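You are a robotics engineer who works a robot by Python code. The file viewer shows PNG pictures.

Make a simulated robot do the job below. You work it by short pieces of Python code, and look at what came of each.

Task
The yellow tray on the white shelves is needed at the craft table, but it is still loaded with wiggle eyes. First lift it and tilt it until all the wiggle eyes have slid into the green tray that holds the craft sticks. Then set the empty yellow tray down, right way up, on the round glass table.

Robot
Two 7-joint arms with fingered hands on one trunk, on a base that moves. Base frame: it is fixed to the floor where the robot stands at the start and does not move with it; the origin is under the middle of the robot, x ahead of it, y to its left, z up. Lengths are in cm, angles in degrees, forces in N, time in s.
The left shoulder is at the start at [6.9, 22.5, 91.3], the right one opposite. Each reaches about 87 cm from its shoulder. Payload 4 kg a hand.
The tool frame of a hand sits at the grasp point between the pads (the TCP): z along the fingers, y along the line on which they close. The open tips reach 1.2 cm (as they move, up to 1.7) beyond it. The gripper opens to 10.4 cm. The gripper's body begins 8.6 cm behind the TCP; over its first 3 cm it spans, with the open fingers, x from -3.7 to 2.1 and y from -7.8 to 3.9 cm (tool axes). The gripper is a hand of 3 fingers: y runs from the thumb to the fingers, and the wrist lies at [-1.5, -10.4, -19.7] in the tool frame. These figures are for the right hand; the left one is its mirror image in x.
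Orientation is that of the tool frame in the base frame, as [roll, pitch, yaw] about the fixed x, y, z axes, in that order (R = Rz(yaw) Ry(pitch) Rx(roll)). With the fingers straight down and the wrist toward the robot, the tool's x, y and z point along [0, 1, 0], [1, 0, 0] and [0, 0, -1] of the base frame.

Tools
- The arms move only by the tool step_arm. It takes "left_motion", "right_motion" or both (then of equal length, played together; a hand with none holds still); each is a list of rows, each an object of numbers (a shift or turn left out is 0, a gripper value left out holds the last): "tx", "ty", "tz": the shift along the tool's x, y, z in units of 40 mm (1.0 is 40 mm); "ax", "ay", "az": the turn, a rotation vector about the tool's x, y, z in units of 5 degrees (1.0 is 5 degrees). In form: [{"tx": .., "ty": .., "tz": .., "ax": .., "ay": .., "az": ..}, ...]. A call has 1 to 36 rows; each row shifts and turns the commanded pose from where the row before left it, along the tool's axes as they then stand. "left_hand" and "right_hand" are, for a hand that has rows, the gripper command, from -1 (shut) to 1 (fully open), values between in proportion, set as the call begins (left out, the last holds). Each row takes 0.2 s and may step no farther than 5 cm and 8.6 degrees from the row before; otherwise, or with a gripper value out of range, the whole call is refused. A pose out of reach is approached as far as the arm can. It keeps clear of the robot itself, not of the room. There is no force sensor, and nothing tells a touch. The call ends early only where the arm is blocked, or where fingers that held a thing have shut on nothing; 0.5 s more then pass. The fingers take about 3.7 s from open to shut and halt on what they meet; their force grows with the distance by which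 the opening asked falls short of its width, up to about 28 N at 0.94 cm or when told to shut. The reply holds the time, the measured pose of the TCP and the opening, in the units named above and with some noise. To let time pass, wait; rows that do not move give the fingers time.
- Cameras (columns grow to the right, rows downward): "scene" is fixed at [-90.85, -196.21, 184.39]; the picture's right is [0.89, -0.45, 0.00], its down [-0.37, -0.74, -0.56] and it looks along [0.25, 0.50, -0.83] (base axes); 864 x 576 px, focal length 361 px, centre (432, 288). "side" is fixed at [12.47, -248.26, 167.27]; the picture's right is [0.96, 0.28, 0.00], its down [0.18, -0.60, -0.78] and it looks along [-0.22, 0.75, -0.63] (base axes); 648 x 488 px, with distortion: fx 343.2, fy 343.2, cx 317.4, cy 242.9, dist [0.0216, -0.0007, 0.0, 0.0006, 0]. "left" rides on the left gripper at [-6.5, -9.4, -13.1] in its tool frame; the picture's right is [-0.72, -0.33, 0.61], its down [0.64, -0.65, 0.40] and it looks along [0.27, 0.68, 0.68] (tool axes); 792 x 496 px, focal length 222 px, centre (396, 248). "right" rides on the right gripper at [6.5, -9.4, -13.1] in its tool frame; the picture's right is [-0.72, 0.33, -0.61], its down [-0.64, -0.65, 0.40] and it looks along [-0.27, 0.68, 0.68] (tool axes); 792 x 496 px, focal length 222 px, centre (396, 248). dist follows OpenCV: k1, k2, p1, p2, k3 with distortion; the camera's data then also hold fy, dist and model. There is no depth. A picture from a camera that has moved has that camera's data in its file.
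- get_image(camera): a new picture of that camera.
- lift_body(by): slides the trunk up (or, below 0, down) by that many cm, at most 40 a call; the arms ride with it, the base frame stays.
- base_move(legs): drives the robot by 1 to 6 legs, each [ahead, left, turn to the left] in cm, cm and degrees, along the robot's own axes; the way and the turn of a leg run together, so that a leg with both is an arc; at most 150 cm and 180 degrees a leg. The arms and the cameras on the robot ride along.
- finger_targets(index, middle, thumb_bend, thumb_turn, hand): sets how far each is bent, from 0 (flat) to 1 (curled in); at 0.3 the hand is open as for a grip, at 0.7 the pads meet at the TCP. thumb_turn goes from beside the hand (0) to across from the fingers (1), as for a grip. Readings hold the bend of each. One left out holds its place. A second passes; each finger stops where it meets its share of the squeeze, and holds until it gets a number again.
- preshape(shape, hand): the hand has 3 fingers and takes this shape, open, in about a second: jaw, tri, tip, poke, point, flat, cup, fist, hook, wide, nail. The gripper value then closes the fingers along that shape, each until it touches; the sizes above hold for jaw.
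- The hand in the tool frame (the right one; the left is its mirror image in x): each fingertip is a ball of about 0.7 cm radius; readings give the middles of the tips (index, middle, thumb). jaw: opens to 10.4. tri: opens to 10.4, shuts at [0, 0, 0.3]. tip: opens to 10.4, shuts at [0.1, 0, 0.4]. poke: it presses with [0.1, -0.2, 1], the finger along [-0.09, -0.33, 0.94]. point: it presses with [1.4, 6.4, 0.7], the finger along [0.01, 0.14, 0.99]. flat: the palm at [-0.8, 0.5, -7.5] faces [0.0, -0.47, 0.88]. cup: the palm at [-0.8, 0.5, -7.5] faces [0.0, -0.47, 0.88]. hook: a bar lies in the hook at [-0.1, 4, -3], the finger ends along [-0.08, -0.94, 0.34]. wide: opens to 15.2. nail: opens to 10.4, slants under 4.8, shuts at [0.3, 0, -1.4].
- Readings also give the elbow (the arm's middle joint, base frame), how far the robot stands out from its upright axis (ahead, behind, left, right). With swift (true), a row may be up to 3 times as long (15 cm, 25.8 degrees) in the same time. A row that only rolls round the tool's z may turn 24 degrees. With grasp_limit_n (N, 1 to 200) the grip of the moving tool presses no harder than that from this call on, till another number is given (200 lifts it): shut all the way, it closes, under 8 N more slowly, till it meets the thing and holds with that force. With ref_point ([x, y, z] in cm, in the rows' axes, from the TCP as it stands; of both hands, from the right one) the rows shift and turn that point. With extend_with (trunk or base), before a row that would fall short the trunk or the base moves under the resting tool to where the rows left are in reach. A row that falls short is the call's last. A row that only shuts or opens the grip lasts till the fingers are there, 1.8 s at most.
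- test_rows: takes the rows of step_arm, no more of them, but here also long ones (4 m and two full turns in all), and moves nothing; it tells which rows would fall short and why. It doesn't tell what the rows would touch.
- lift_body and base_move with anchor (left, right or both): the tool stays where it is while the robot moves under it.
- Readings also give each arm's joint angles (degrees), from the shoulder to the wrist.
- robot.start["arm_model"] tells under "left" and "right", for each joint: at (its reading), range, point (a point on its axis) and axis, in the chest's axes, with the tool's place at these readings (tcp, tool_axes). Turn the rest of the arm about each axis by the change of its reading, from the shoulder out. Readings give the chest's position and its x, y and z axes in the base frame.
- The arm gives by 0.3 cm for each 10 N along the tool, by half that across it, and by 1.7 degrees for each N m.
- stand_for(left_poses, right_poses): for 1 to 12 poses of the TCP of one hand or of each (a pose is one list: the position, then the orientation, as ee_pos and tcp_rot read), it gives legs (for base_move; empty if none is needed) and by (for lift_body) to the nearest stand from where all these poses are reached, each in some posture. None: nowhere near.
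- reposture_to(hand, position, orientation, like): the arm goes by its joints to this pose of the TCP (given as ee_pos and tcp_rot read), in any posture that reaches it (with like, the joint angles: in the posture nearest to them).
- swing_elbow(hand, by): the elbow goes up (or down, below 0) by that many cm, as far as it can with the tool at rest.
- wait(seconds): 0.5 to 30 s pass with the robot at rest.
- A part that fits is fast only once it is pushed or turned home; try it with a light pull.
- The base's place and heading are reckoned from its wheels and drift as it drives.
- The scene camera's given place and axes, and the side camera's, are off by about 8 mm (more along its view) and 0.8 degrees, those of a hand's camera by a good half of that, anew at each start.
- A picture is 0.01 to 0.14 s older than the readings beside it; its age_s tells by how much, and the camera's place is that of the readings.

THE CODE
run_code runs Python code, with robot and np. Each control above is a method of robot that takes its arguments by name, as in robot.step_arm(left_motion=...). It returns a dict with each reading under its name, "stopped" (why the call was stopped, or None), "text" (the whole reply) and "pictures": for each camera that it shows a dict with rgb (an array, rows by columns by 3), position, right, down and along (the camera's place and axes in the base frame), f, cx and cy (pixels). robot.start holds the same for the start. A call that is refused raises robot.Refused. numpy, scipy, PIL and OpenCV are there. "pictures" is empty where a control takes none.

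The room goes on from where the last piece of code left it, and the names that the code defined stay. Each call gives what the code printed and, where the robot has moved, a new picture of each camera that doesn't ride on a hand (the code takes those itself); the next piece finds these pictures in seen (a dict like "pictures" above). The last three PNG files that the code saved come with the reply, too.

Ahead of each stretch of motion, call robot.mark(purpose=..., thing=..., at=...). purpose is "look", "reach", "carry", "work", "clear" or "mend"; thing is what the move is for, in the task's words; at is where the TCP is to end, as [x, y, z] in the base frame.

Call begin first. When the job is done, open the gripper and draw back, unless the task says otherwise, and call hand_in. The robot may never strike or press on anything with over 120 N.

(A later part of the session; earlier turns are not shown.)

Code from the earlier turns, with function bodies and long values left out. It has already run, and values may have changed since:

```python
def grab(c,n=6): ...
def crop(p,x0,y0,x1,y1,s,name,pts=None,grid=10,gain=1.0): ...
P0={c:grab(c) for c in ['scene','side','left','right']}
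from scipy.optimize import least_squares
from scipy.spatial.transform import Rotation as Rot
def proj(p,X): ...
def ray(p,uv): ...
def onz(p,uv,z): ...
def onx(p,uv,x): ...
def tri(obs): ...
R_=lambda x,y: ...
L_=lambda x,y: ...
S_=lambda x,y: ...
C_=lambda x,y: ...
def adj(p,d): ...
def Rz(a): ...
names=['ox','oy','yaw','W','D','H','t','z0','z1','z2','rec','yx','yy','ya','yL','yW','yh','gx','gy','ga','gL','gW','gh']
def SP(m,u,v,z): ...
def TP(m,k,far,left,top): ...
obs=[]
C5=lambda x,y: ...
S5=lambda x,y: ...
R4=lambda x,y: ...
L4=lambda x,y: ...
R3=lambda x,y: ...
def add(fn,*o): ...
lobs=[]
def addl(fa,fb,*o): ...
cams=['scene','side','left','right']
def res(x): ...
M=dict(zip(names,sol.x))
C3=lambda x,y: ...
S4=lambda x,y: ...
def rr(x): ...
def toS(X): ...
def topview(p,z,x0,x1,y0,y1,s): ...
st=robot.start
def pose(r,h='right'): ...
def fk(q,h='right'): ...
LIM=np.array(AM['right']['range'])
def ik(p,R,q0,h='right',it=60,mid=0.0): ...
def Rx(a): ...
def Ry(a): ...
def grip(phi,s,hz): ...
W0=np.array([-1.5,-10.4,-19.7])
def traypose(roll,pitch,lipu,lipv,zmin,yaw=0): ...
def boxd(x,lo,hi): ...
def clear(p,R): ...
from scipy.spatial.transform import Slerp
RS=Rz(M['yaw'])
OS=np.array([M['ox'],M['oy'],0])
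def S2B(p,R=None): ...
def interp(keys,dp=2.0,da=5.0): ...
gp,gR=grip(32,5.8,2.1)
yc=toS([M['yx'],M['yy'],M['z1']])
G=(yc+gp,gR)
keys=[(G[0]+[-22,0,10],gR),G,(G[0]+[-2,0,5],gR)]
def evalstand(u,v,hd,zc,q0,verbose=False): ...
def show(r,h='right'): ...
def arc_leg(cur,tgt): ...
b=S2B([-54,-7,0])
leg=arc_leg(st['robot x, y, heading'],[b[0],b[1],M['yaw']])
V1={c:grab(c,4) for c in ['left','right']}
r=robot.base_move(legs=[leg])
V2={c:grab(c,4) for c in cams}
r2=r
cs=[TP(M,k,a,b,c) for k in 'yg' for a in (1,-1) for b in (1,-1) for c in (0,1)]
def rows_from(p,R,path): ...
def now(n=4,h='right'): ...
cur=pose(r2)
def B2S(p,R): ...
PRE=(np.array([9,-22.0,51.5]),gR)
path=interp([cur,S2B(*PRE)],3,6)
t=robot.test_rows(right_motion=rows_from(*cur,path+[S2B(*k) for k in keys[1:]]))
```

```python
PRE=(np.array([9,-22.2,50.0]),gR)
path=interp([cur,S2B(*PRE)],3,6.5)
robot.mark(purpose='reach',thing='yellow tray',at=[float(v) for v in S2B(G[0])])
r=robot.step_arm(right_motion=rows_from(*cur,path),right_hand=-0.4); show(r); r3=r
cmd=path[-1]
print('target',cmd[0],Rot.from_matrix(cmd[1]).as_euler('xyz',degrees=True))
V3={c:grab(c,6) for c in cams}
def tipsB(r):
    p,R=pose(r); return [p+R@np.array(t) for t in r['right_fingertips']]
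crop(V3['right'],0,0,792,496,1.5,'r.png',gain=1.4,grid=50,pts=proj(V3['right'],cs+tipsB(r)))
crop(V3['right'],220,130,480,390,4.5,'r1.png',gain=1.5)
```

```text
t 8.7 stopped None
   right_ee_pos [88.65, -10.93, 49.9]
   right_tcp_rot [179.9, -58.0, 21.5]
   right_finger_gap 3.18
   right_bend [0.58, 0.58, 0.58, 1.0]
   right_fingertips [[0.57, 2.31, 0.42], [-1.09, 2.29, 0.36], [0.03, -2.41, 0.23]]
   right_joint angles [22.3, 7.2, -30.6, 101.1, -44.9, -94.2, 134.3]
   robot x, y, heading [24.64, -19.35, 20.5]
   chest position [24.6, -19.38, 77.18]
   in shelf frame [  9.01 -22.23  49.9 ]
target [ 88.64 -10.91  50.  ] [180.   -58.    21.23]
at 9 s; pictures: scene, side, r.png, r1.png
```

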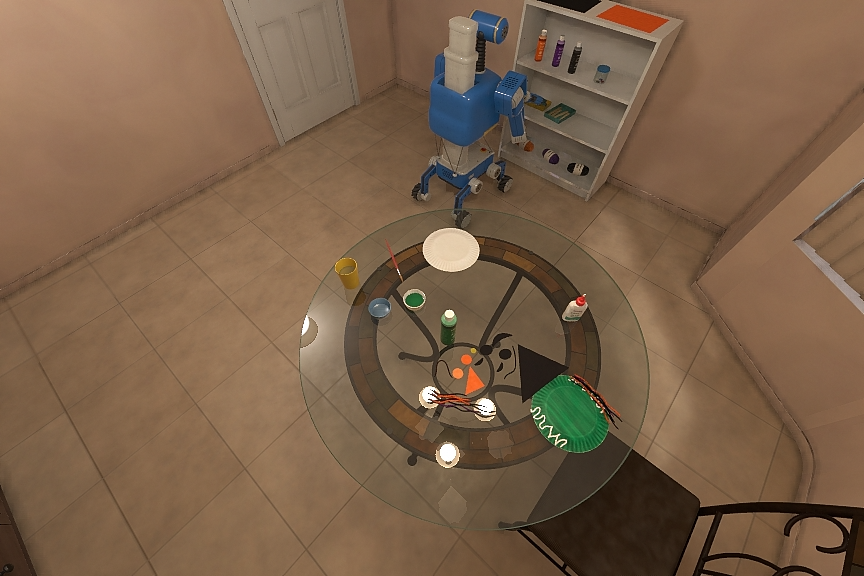

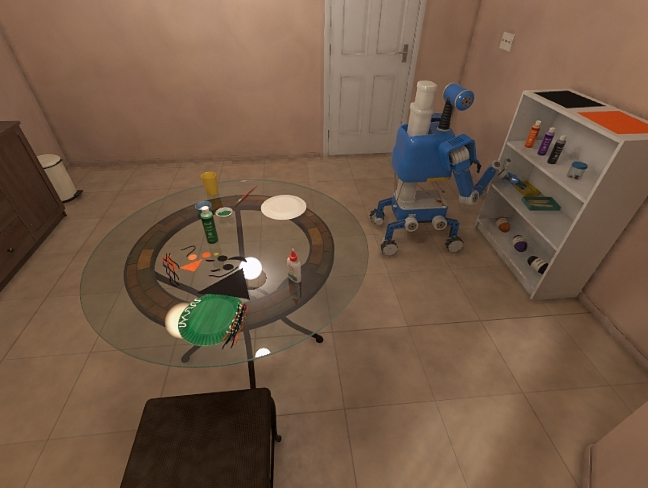

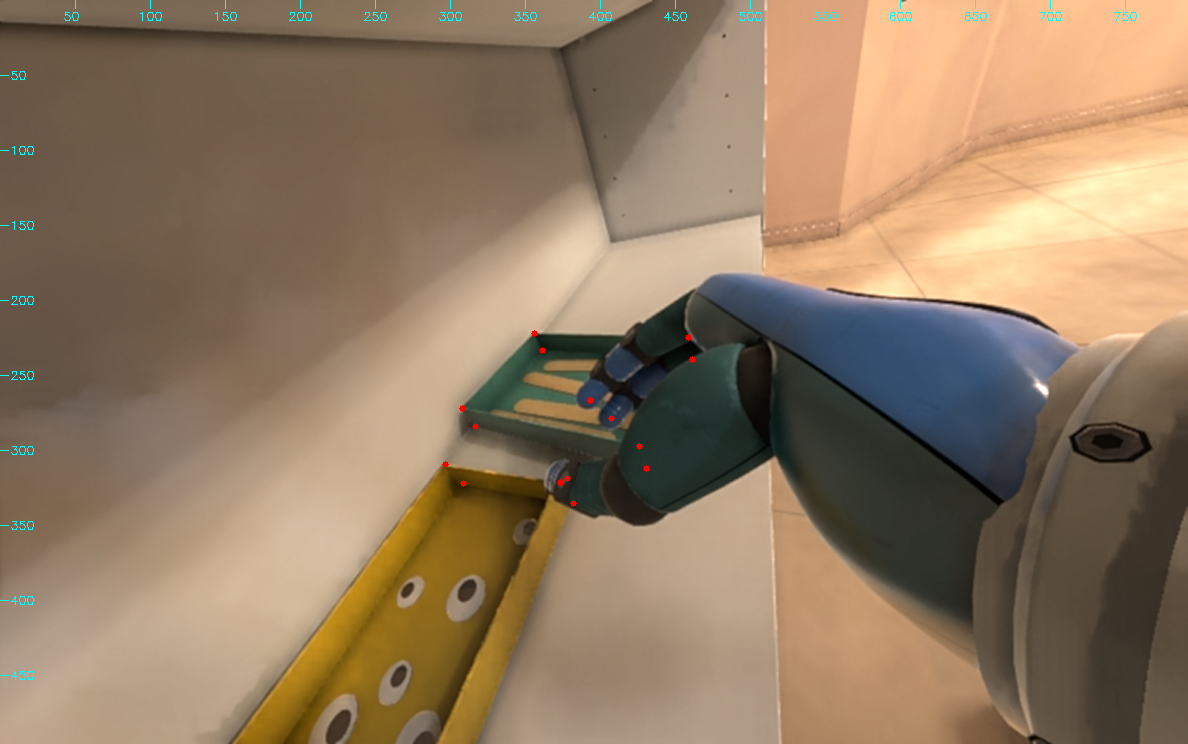

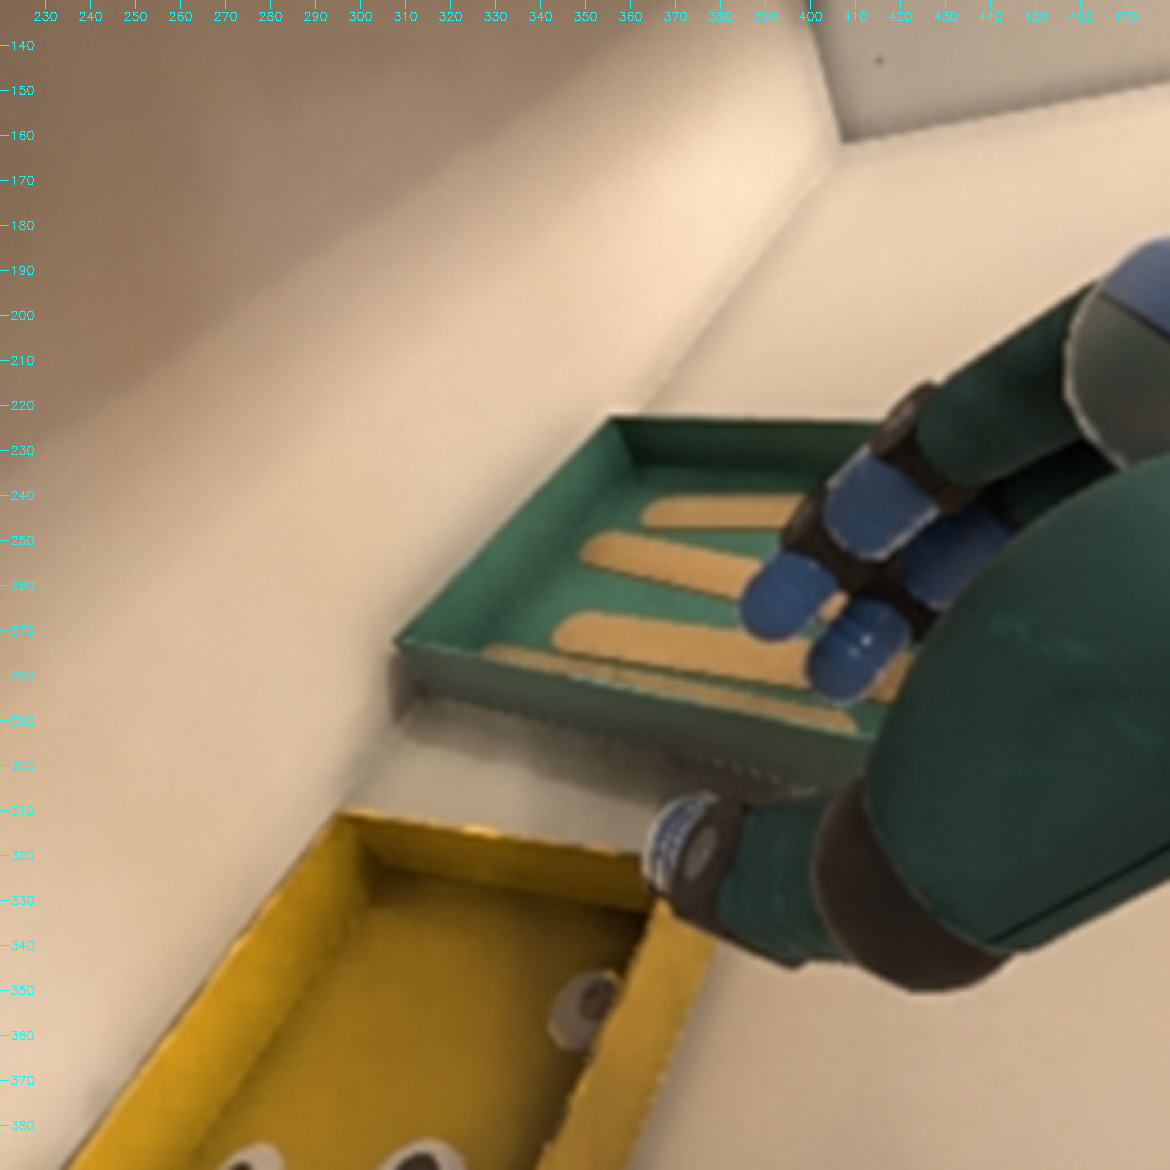

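```python
from scipy.spatial import ConvexHull
from scipy.ndimage import map_coordinates
def adjc(p,d):  # error in the camera's own axes
    Rc=np.array([p['right'],p['down'],p['along']]).T
    return adj(p,np.r_[Rc@d[:3],Rc@d[3:]])
def adjb(p,e,c=np.array([24.6,-19.4,0])):
    q=dict(p); R=Rz(e[2]); q['position']=c+R@(p['position']-c)+[e[0],e[1],0]
    for k in ['right','down','along']: q[k]=R@p[k]
    return q
views={'r0':(P0['right'],'right',0),'l0':(P0['left'],'left',0),'r1':(V1['right'],'right',0),'l1':(V1['left'],'left',0),'r2':(V2['right'],'right',1),'l2':(V2['left'],'left',1),'r3':(V3['right'],'right',1),'scene':(P0['scene'],'scene',0),'side':(P0['side'],'side',0)}
CI=[(a,b,c) for a in (1,-1) for b in (1,-1) for c in (0,1)]
def lin(im): return (im/255.)**2.2
def samp(im,uv): return np.stack([map_coordinates(im[...,c],[uv[:,1]-.5,uv[:,0]-.5],order=1,mode='nearest') for c in range(3)],1)
def isY(c): return c[2]<0.5*c[1] and c[0]>c[1] and c[0]>45
def isG(c): return c[1]>c[0]*1.08 and c[1]>c[2]*1.1 and c[1]>32
def isW(c): return c[0]>c[1]>c[2]>0.62*c[0] and c[0]>70
def edges(q,m,k,rng=4):
    uv=proj(q,[TP(m,k,*c) for c in CI]); h=ConvexHull(uv).vertices; out=[]; im=q['rgb'].astype(float); cen=uv.mean(0)
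    for i,j in zip(h,np.roll(h,-1)):
        a,b=uv[i],uv[j]; L=np.linalg.norm(b-a); t=(b-a)/L; n=np.array([t[1],-t[0]])
        if n@(a-cen)<0: n=-n
        for s in np.arange(3.5,L-3.5,max(3,L/25)):
            x=a+t*s
            if not(6<x[0]<im.shape[1]-6 and 6<x[1]<im.shape[0]-6): continue
            ss=np.arange(-rng-2,rng+2.01,.25)
            pr=np.mean([samp(im,x+t*o+ss[:,None]*n) for o in (-1,0,1)],0)
            ch=pr[:,2] if k=='y' else pr[:,0]
            g=ch[4:]-ch[:-4]; g[:6]=0;g[-6:]=0; i0=np.argmax(g)+2
            ci,co=pr[max(i0-8,0)],pr[min(i0+8,len(ss)-1)]
            if not((isY if k=='y' else isG)(ci) and isW(co)): continue
            seg=ch[i0-8:i0+9]
            if len(seg)<17 or seg[-1]-seg[0]<25: continue
            f=(seg-seg[0])/(seg[-1]-seg[0]); kk=np.argmax(f>.5); s0=ss[i0-8+kk-1]+.25*(.5-f[kk-1])/(f[kk]-f[kk-1])
            out.append((i,j,*(x+n*s0),np.sign(n@[t[1],-t[0]])))
    return np.array(out).reshape(-1,5)
vobs=[({'right':'r0','left':'l0'}.get(c,c),uv,fn) for c,uv,fn in obs]
vl=[({'right':'r0','left':'l0'}.get(c,c),uv,fa,fb) for c,uv,fa,fb in lobs]
def addv(v,x0,y0,s,lst):
    for (k,a,b,c),(x,y) in lst: vobs.append((v,np.array([x0+x/s,y0+y/s]),lambda m,k=k,a=a,b=b,c=c:TP(m,k,a,b,c)))
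addv('r2',240,35,5,[(('y',1,1,1),(359,83)),(('y',-1,1,1),(110,101)),(('y',-1,1,0),(93,206)),(('y',1,-1,1),(750,490)),(('y',-1,-1,1),(629,605)),(('y',-1,-1,0),(584,668)),(('g',1,1,1),(892,588)),(('g',-1,1,1),(660,768)),(('g',-1,1,0),(608,826)),(('g',-1,-1,0),(902,1137))])
addv('r1',240,80,5,[(('y',-1,-1,1),(779,65)),(('y',-1,-1,0),(745,121)),(('g',1,1,1),(881,29)),(('g',-1,1,1),(836,180)),(('g',-1,1,0),(803,229))])
addv('r3',220,130,4.5,[(('y',1,-1,1),(337,812)),(('g',1,1,1),(392,642)),(('g',1,-1,1),(610,416))])
fe=(lambda m:SP(m,m['rec'],-10,m['z1']),lambda m:SP(m,m['rec'],-70,m['z1']))
for uv in [(779,740),(772,520),(761,220)]: vl.append(('r3',np.array(uv)/1.5,*fe))
for uv in [(0,630),(712,1200)]: vl.append(('r2',np.array([240,35])+np.array(uv)/5,*fe))
vobs.append(('r3',np.array([220+845/4.5,130+143/4.5]),lambda m:SP(m,m['D']-1,-m['W']+m['t'],m['z1'])))
vobs.append(('r3',np.array([560/1.5,48/1.5]),lambda m:SP(m,m['D']-1,-m['W']+m['t'],m['z2']-m['t'])))
vobs.append(('r2',np.array([178/1.5,92/1.5]),lambda m:SP(m,m['rec'],-m['t'],m['z1'])))
vobs.append(('r2',np.array([838/1.5,628/1.5]),lambda m:SP(m,m['rec'],-m['W']+m['t'],m['z1'])))
def unpack(x):
    n=len(names); m=dict(zip(names,x)); d=dict(zip(cams,x[n:n+24].reshape(4,6))); e=x[n+24:n+27]; bias=x[n+27:n+29]; pv=x[n+29:].reshape(-1,6)
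    Q={}
    for i,(v,(p,c,ep)) in enumerate(views.items()):
        q=adjc(p,d[c]+pv[i]); Q[v]=q if ep==1 else adjb(q,e)
    return m,d,e,bias,pv,Q
def res2(x,EO):
    m,d,e,bias,pv,Q=unpack(x); r=[]
    for v,uv,fn in vobs: r+=list((proj(Q[v],fn(m))[0]-uv)/0.7)
    for v,uv,fa,fb in vl:
        a,b=proj(Q[v],[fa(m),fb(m)]); t=(b-a)/np.linalg.norm(b-a); r.append((t[0]*(uv-a)[1]-t[1]*(uv-a)[0])/0.7)
    for c in cams:
        s=1 if c[0]=='s' else .55
        r+=list(d[c][:3]/(0.5*s))+list(d[c][3:]/(0.5*s))
    r+=list(e/[.5,.5,.4])+list(bias/.3)+list((pv/[.04,.04,.04,.06,.06,.06]).ravel())
    C={k:np.array([TP(m,k,*c) for c in CI]) for k in 'yg'}
    for (v,k),E in EO.items():
        if len(E)==0: continue
        uv=proj(Q[v],C[k]); a=uv[E[:,0].astype(int)]; b=uv[E[:,1].astype(int)]; t=(b-a)/np.linalg.norm(b-a,axis=1)[:,None]; w=E[:,2:4]-a
        r+=list(((w[:,0]*t[:,1]-w[:,1]*t[:,0])*E[:,4]-bias['yg'.index(k)])/0.4)
    return np.array(r)
X=np.r_[[M[n] for n in names],np.zeros(29+6*len(views))]
def refit(X,first=True):
    X=np.r_[X,np.zeros(len(names)+29+6*len(views)-len(X))]
    if first: X=least_squares(res2,X,args=({},),loss='soft_l1',max_nfev=12).x
    for it in range(2):
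        m,d,e,bias,pv,Q=unpack(X)
        EO={(v,k):edges(Q[v],m,k,3) for v in views if v[0] in 'rl' for k in 'yg'}
        s=least_squares(res2,X,args=(EO,),loss='soft_l1',max_nfev=10); X=s.x
    m,d,e,bias,pv,Q=unpack(X); sd=np.sqrt(np.diag(np.linalg.inv(s.jac.T@s.jac)))
    print({k:(round(float(v),2),round(float(q),2)) for (k,v),q in zip(m.items(),sd)}); print(d,e,bias); print(pv)
    ne=sum(len(E) for E in EO.values()); print(ne,'edge rms px',np.sqrt(np.mean(s.fun[-ne:]**2))*.4)
    return X,m,Q,EO,d
import time; t0=time.time()
X,M2,Q,EO,DC=refit(X); print(time.time()-t0)
for k in 'yg':
    for a in (1,-1):
        for b in (1,-1): print(k,a,b,toS(TP(M2,k,a,b,1)))
cs2=[TP(M2,k,*c) for k in 'yg' for c in CI]
crop(Q['r3'],220,200,460,420,5,'r.png',gain=1.5,pts=proj(Q['r3'],cs2+tipsB(r3)))
crop(Q['r2'],240,35,470,275,5,'r1.png',gain=1.5,pts=list(EO['r2','y'][:,2:4])+list(EO['r2','g'][:,2:4])+list(proj(Q['r2'],cs2+tipsB(r2))))
```

```text
{'ox': (72.31, 0.17), 'oy': (6.31, 0.13), 'yaw': (21.35, 0.16), 'W': (79.7, 0.23), 'D': (28.99, 0.19), 'H': (105.42, 0.22), 't': (1.83, 0.08), 'z0': (9.44, 0.31), 'z1': (41.46, 0.16), 'z2': (73.41, 0.19), 'rec': (0.44, 0.11), 'yx': (94.65, 0.14), 'yy': (0.08, 0.1), 'ya': (22.02, 0.18), 'yL': (16.91, 0.06), 'yW': (11.07, 0.06), 'yh': (2.74, 0.04), 'gx': (100.45, 0.13), 'gy': (-18.84, 0.08), 'ga': (14.17, 0.19), 'gL': (12.86, 0.06), 'gW': (18.95, 0.09), 'gh': (2.72, 0.04)}
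{'scene': array([ 0.06, -0.17,  0.38, -0.13, -0.04,  0.31]), 'side': array([ 0.18, -0.02, -0.34,  0.02,  0.03,  0.11]), 'left': array([-0.29,  0.18, -0.1 ,  0.04,  0.39,  0.02]), 'right': array([ 0.26,  0.19,  0.31,  0.54, -0.45, -0.08])} [ 0.04 -0.31 -0.13] [-0.37 -0.17]
[[ 0.01 -0.01 -0.01  0.05  0.04  0.01]
 [ 0.01  0.01 -0.    0.03  0.03 -0.01]
 [-0.02 -0.    0.01 -0.01 -0.06 -0.02]
 [-0.   -0.01 -0.    0.    0.    0.06]
 [ 0.01  0.   -0.03 -0.03  0.01  0.03]
 [-0.02  0.01  0.01 -0.04 -0.02 -0.03]
 [ 0.    0.01  0.04  0.01 -0.01 -0.02]
 [ 0.   -0.    0.   -0.   -0.    0.  ]
 [ 0.   -0.   -0.    0.    0.    0.  ]]
558 edge rms px 0.28081579633608084
15.562736988067627
y 1 1 [24.  -5.6 44.2]
y 1 -1 [ 24.24 -22.51  44.2 ]
y -1 1 [12.93 -5.76 44.2 ]
y -1 -1 [ 13.16 -22.66  44.2 ]
g 1 1 [ 27.34 -28.65  44.18]
g 1 -1 [ 25.76 -41.41  44.18]
g -1 1 [  8.53 -26.33  44.18]
g -1 -1 [  6.95 -39.08  44.18]
at 9 s; pictures: r.png, r1.png
```

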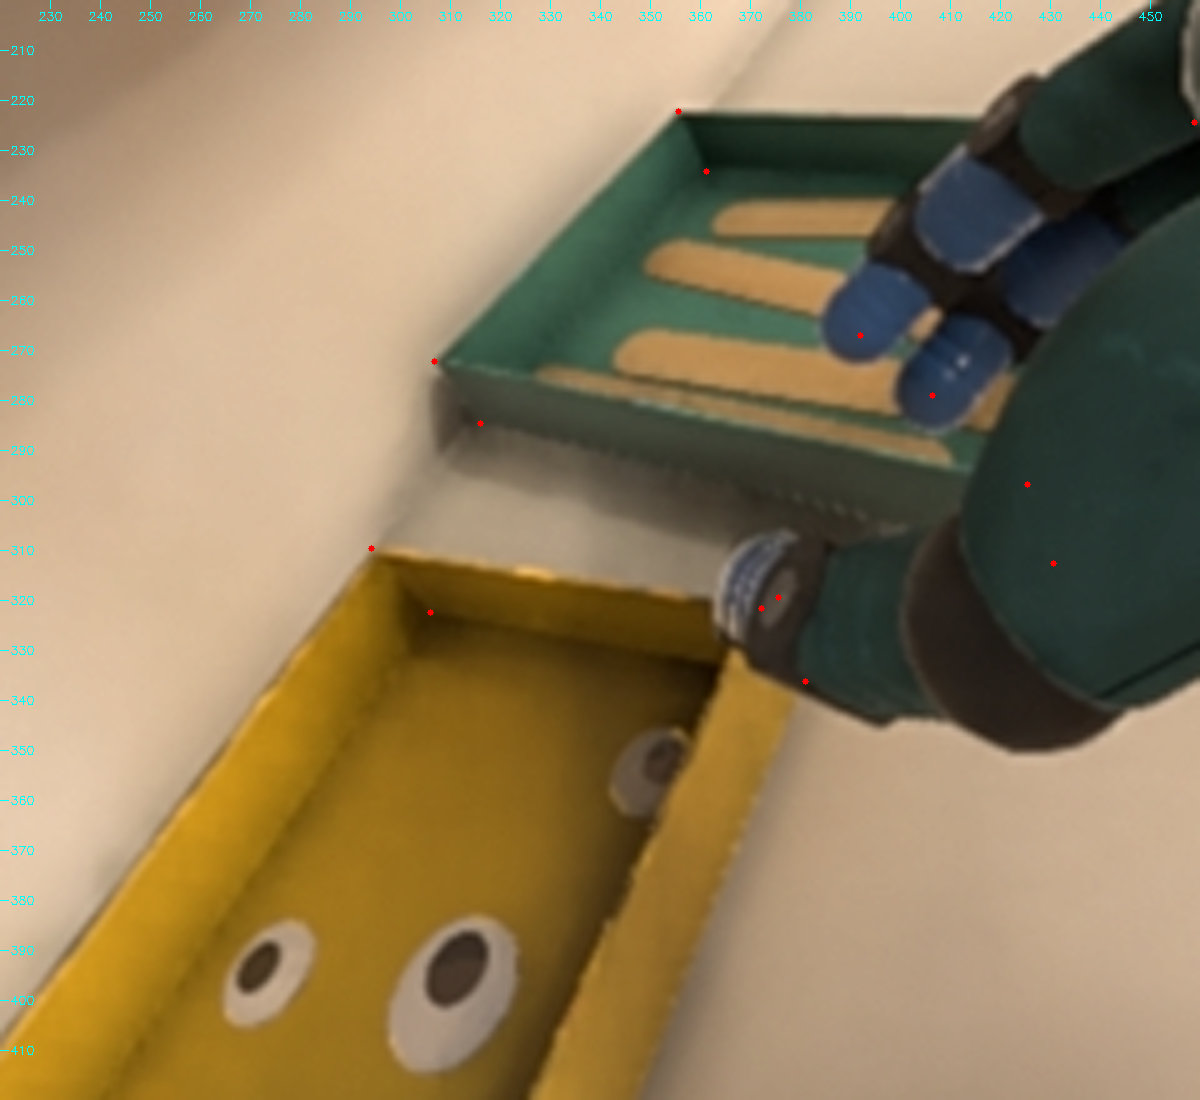

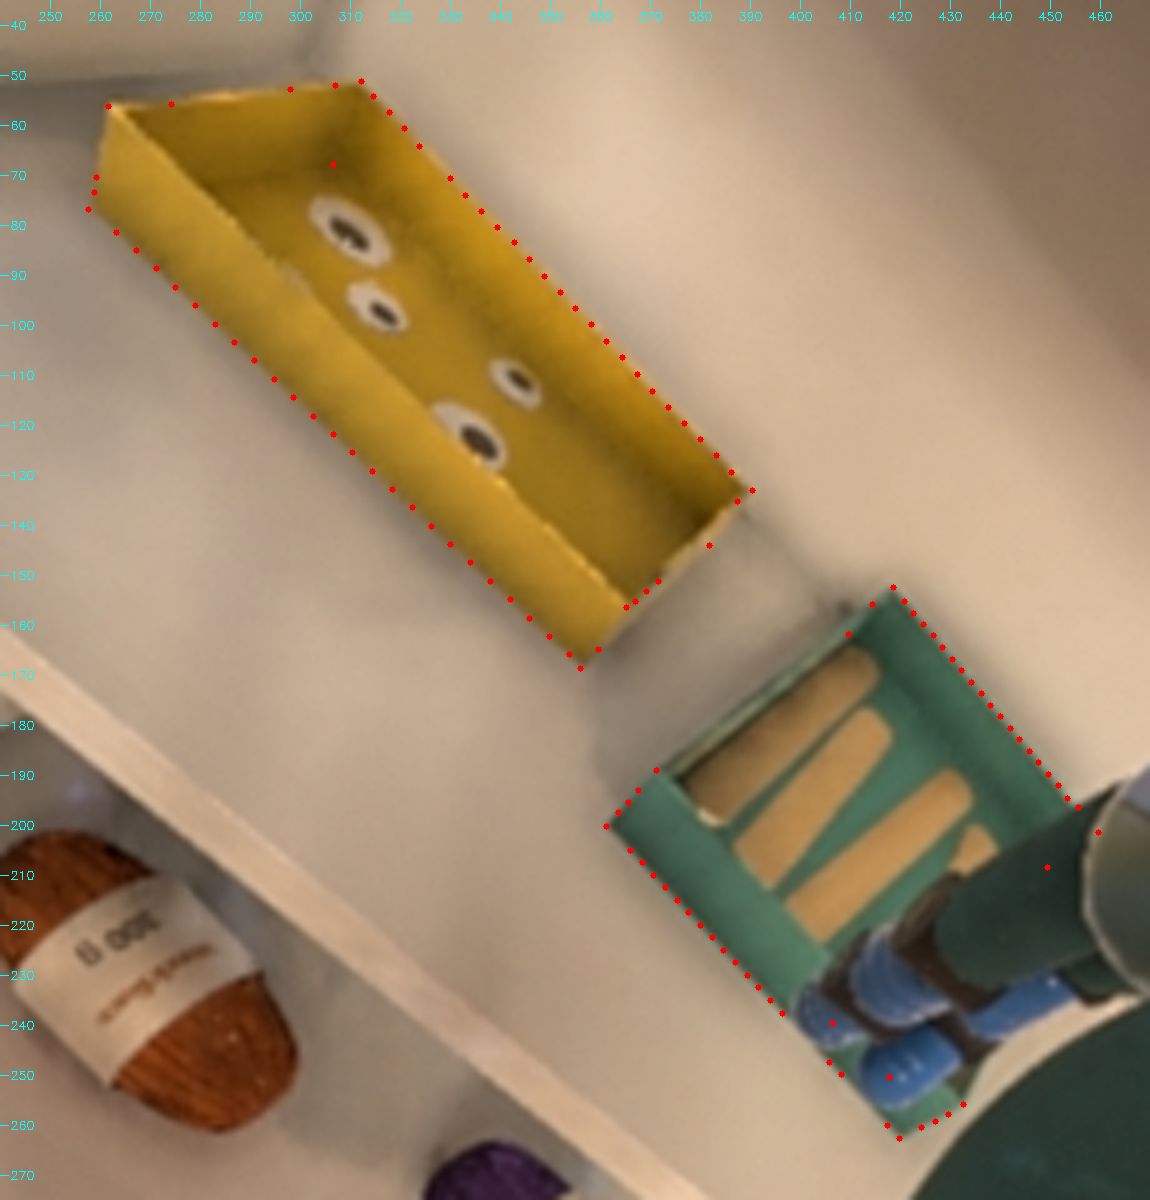

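```python
def on_toolx(q,r,uv,x):
    p,R=pose(r); o,d=ray(q,uv); o=R.T@(o-p); d=R.T@d; return o+d*(x-o[0])/d[0]
def T2px(q,r,L):
    p,R=pose(r); return proj(q,[p+R@np.array(t,float) for t in L])
for nm,uv,xs in [('Itip',(392,264.5),[.57]),('Idip',(404,252),[.7,.9]),('Ipip',(428,231),[.9,1.2]),('Ipip cap',(421,222),[1.7,2.0]),('Mtip',(406.5,278.5),[-1.09]),('Mdip',(419,263),[-1.2,-1.4]),('Mpip',(442,240),[-1.3,-1.6]),('Tip cap',(376,319.5),[.9,1.1]),('Tmcp',(418,328),[0,.5])]:
    print(nm,[on_toolx(Q['r3'],r3,uv,x) for x in xs])
for uv in [(351,354),(310.5,398.5),(273.5,394.5),(263,455),(222,483),(277,493)]: print('eye',toS(onz(Q['r3'],uv,41.9)))
crop(Q['r3'],350,180,500,360,7,'r.png',gain=3)
crop(V3['side'],480,145,570,220,13,'s.png',gain=2,pts=proj(Q['side'],tipsB(r3)))
crop(V3['scene'],505,70,585,130,14,'s2.png',gain=2,pts=proj(Q['scene'],tipsB(r3)))
```

```text
Itip [array([0.57, 2.73, 0.65])]
Idip [array([ 0.7 ,  3.34, -0.81]), array([ 0.9 ,  2.87, -1.26])]
Ipip [array([ 0.9 ,  3.84, -3.64]), array([ 1.2 ,  3.09, -4.18])]
Ipip cap [array([ 1.7 ,  4.15, -3.57]), array([ 2.  ,  3.24, -4.2 ])]
Mtip [array([-1.09,  2.36,  0.38])]
Mdip [array([-1.2 ,  3.92, -0.47]), array([-1.4 ,  4.28, -0.13])]
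Mpip [array([-1.3 ,  5.79, -2.6 ]), array([-1.6 ,  6.4 , -2.18])]
Tip cap [array([ 0.9 , -3.41, -1.71]), array([ 1.1 , -3.63, -2.15])]
Tmcp [array([ 0.  , -3.95, -4.64]), array([ 0.5 , -4.38, -5.32])]
eye [ 15.37 -20.01  41.9 ]
eye [ 17.27 -15.41  41.9 ]
eye [ 21.59 -14.61  41.9 ]
eye [ 18.82 -10.88  41.9 ]
eye [21.04 -8.48 41.9 ]
eye [15.87 -9.71 41.9 ]
at 9 s; pictures: r.png, s.png, s2.png
```

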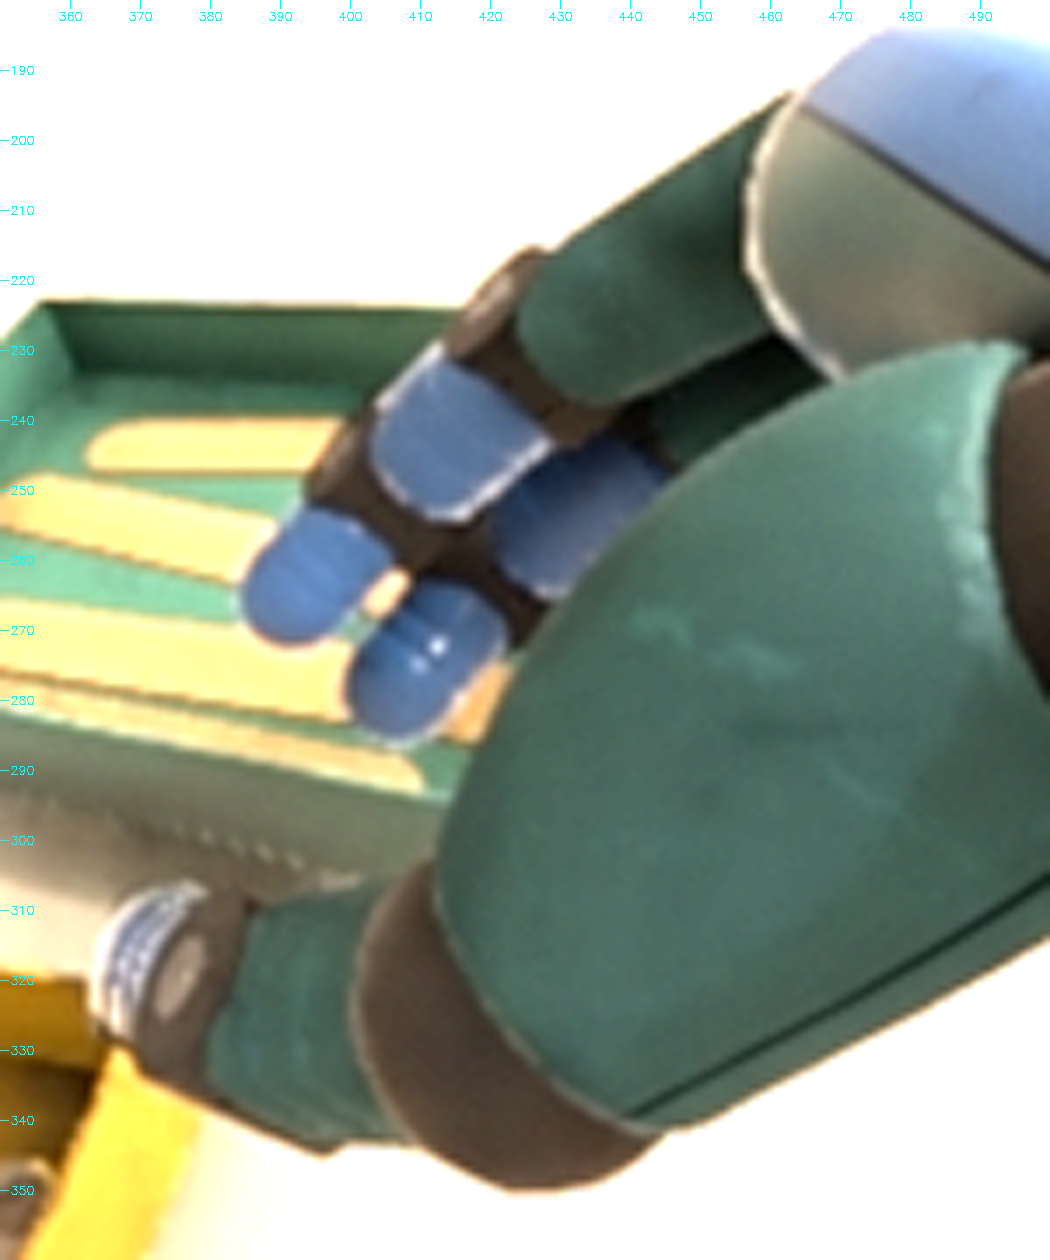

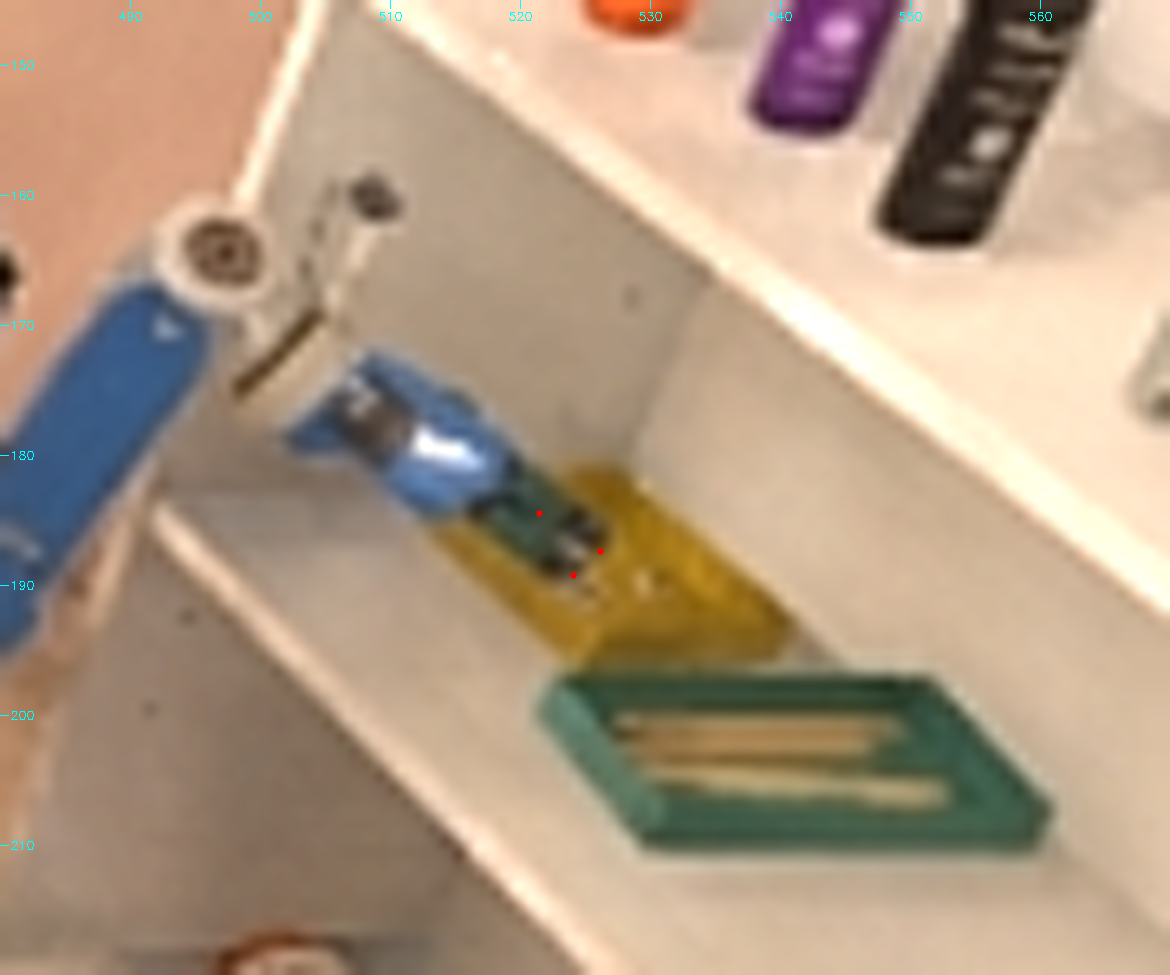

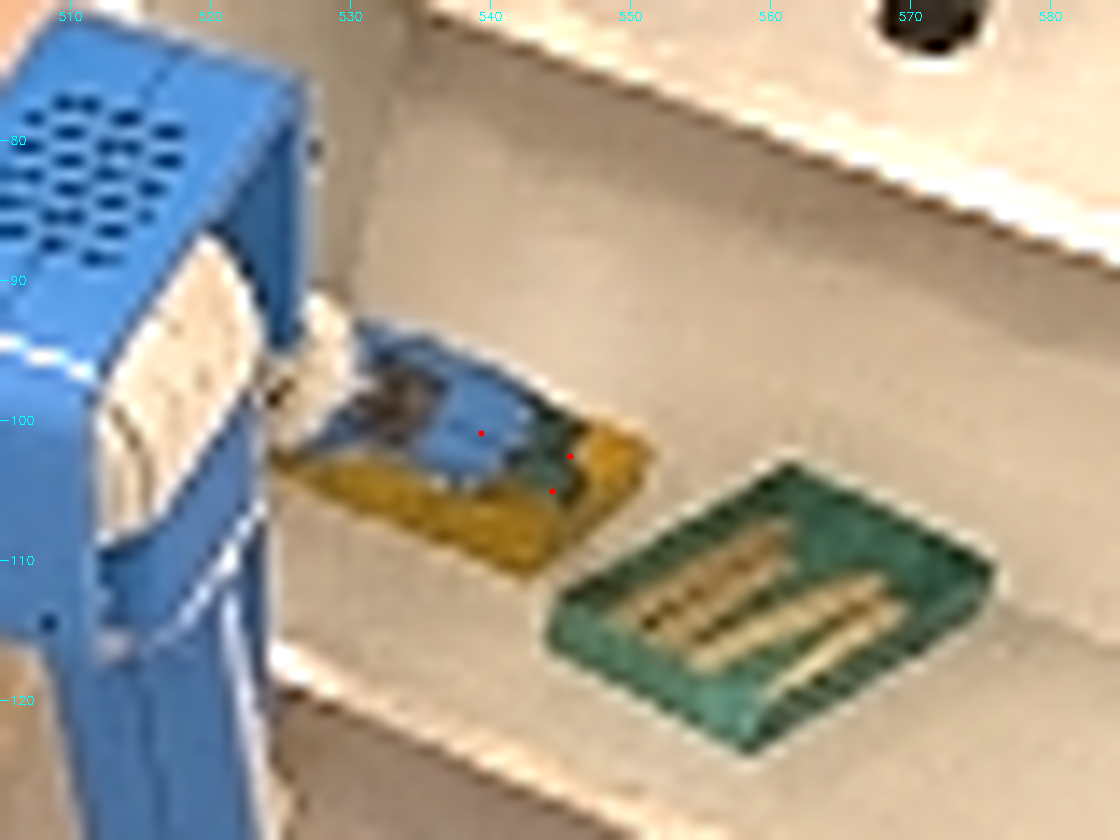

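```python
def go(keys,dp=2.0,da=5.0,**kw):
    global cmd
    path=interp([cmd]+keys,dp,da)
    r=robot.step_arm(right_motion=rows_from(*cmd,path),**kw); cmd=path[-1]; show(r)
    p,R=pose(r); print('   err',p-cmd[0],np.degrees(Rot.from_matrix(R@cmd[1].T).as_rotvec()))
    return r
gR=Rz(0.6)@grip(34,6,2)[1]
r=go([S2B([14,-21.7,48.2],gR),S2B([17.9,-21.2,46.6],gR)],dp=1.8,right_hand=-0.17); r4=r
V4={c:grab(c,8) for c in cams}
views['r4']=(V4['right'],'right',1)
X,M2,Q,EO,DC=refit(X,first=False)
for k in 'yg':
    for a in (1,-1):
        for b in (1,-1): print(k,a,b,toS(TP(M2,k,a,b,1)))
cs2=[TP(M2,k,*c) for k in 'yg' for c in CI]
crop(Q['r4'],0,0,792,496,1.5,'r.png',gain=1.6,grid=50)
crop(Q['r4'],280,180,500,400,5,'r1.png',gain=1.8,pts=list(EO['r4','y'][:,2:4])+list(EO['r4','g'][:,2:4])+list(proj(Q['r4'],cs2+tipsB(r4))))
```

```text
t 10.5 stopped None
   right_ee_pos [96.55, -6.74, 46.68]
   right_tcp_rot [-179.7, -56.3, 21.4]
   right_finger_gap 4.2
   right_bend [0.53, 0.53, 0.54, 1.0]
   right_fingertips [[0.63, 2.86, 0.48], [-1.07, 2.75, 0.39], [0.0, -2.9, 0.31]]
   right_joint angles [35.4, 5.8, -29.0, 76.0, -38.6, -85.3, 142.6]
   robot x, y, heading [24.64, -19.35, 20.5]
   chest position [24.61, -19.37, 77.21]
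   in shelf frame [ 17.89 -21.18  46.68]
   err [-0.02  0.01  0.08] [ 0.27 -0.22 -0.18]
{'ox': (72.31, 0.16), 'oy': (6.29, 0.13), 'yaw': (21.36, 0.15), 'W': (79.68, 0.23), 'D': (28.99, 0.19), 'H': (105.42, 0.22), 't': (1.83, 0.08), 'z0': (9.44, 0.31), 'z1': (41.46, 0.16), 'z2': (73.4, 0.19), 'rec': (0.44, 0.11), 'yx': (94.62, 0.14), 'yy': (0.06, 0.09), 'ya': (22.01, 0.17), 'yL': (16.9, 0.06), 'yW': (11.03, 0.06), 'yh': (2.75, 0.04), 'gx': (100.45, 0.12), 'gy': (-18.84, 0.07), 'ga': (14.18, 0.19), 'gL': (12.85, 0.05), 'gW': (18.97, 0.08), 'gh': (2.71, 0.04)}
{'scene': array([ 0.07, -0.18,  0.39, -0.13, -0.04,  0.31]), 'side': array([ 0.19, -0.02, -0.34,  0.02,  0.03,  0.11]), 'left': array([-0.25,  0.17, -0.12,  0.03,  0.36,  0.01]), 'right': array([ 0.24,  0.2 ,  0.32,  0.54, -0.43, -0.09])} [ 0.06 -0.32 -0.13] [-0.37 -0.18]
[[ 0.01 -0.01 -0.01  0.04  0.03  0.01]
 [ 0.01  0.   -0.    0.03  0.04 -0.01]
 [-0.02 -0.    0.01 -0.01 -0.07 -0.01]
 [ 0.   -0.01 -0.    0.    0.    0.05]
 [ 0.01  0.   -0.03 -0.03  0.01  0.03]
 [-0.02  0.01  0.01 -0.03 -0.02 -0.03]
 [ 0.01  0.01  0.05  0.03 -0.03 -0.06]
 [ 0.   -0.    0.   -0.   -0.    0.  ]
 [ 0.   -0.   -0.    0.    0.    0.  ]
 [-0.01  0.   -0.   -0.02  0.02  0.02]]
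599 edge rms px 0.277231022243778
y 1 1 [23.95 -5.62 44.21]
y 1 -1 [ 24.18 -22.51  44.21]
y -1 1 [12.92 -5.77 44.21]
y -1 -1 [ 13.15 -22.67  44.21]
g 1 1 [ 27.35 -28.66  44.18]
g 1 -1 [ 25.77 -41.41  44.18]
g -1 1 [  8.52 -26.33  44.18]
g -1 -1 [  6.95 -39.09  44.18]
at 10 s; pictures: scene, side, r.png, r1.png
```

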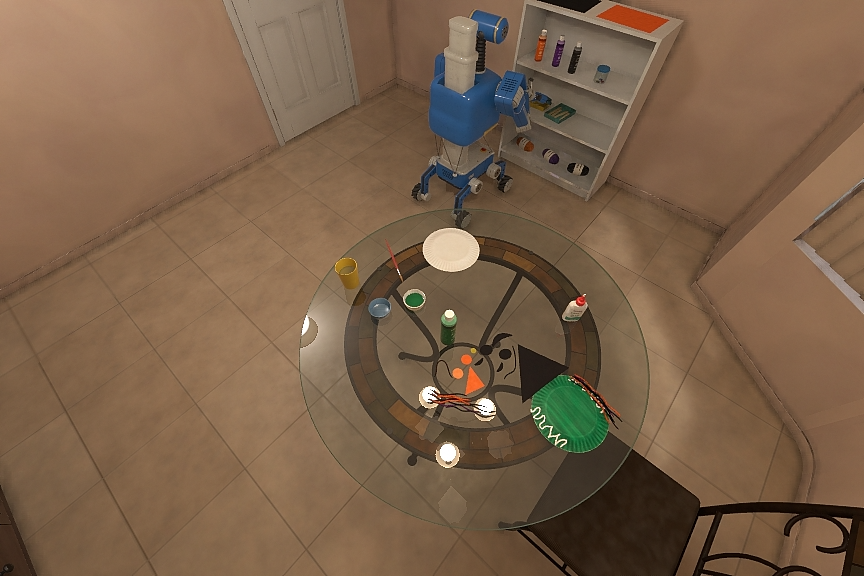

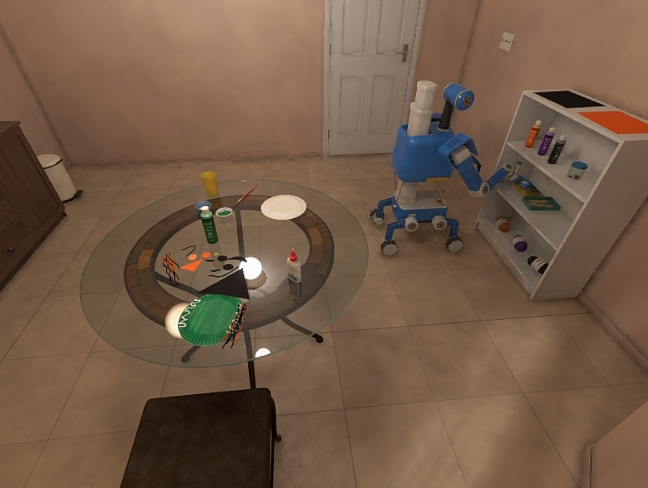

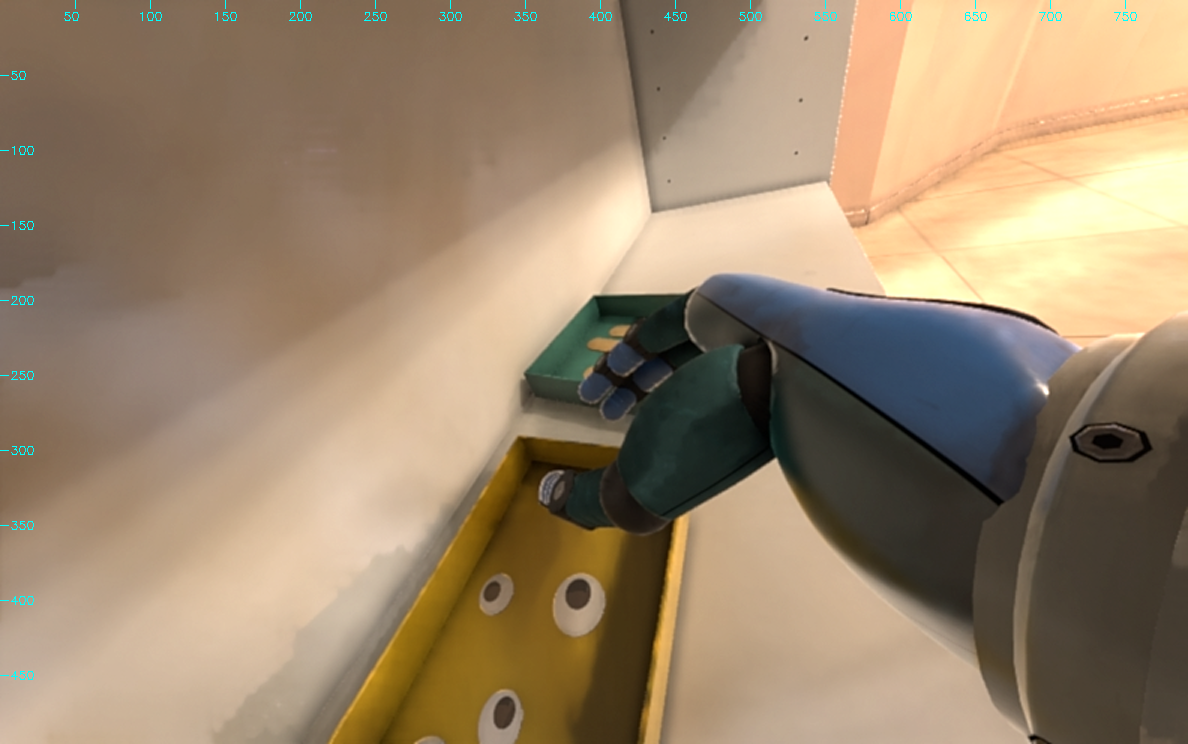

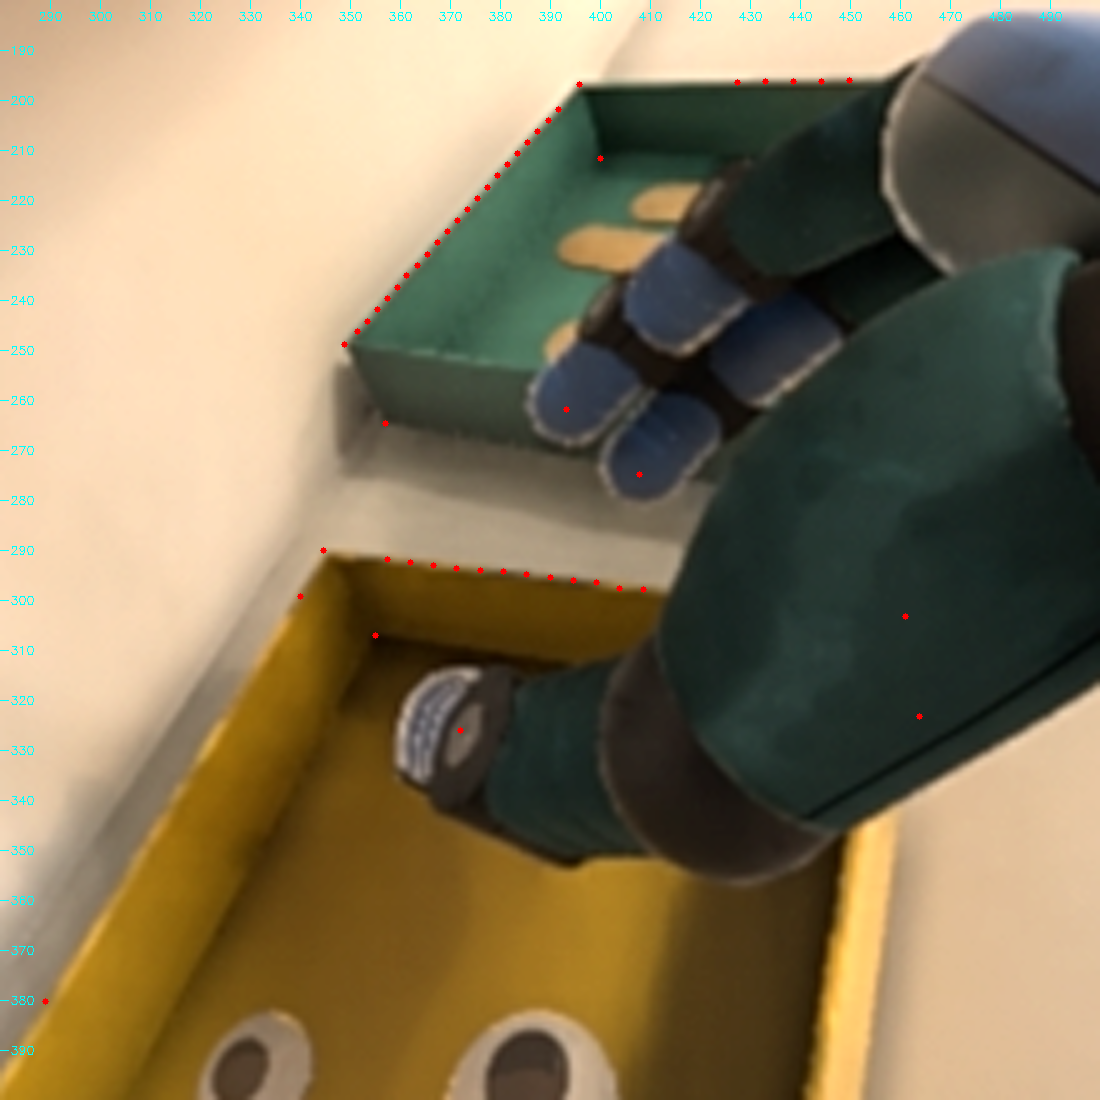

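```python
r=go([S2B([18.7,-20.85,45.0],gR),S2B([19.2,-20.6,43.45],gR)],dp=0.7); r5=r
V5={c:grab(c,8) for c in cams}
def cal(p,c='right'): return adjc(p,DC[c])
q=cal(V5['right'])
print([toS(t) for t in tipsB(r)])
crop(q,290,160,530,400,5,'r1.png',gain=1.8,pts=list(proj(q,cs2+tipsB(r))))
crop(V5['side'],480,145,570,220,13,'s.png',gain=2)
```

```text
t 12.1 stopped None
   right_ee_pos [97.55, -5.6, 43.42]
   right_tcp_rot [-179.9, -56.3, 21.7]
   right_finger_gap 4.23
   right_bend [0.53, 0.53, 0.54, 1.0]
   right_fingertips [[0.63, 2.86, 0.48], [-1.1, 2.86, 0.36], [0.0, -2.9, 0.31]]
   right_joint angles [37.1, 3.8, -29.4, 66.8, -39.9, -80.7, 147.5]
   robot x, y, heading [24.64, -19.35, 20.5]
   chest position [24.62, -19.37, 77.21]
   in shelf frame [ 19.23 -20.48  43.42]
   err [-0.01  0.12 -0.03] [ 0.16 -0.26 -0.04]
[array([ 20.01, -23.33,  43.68]), array([ 18.95, -23.34,  42.3 ]), array([ 19.46, -17.58,  43.25])]
at 12 s; pictures: scene, side, r1.png, s.png
```

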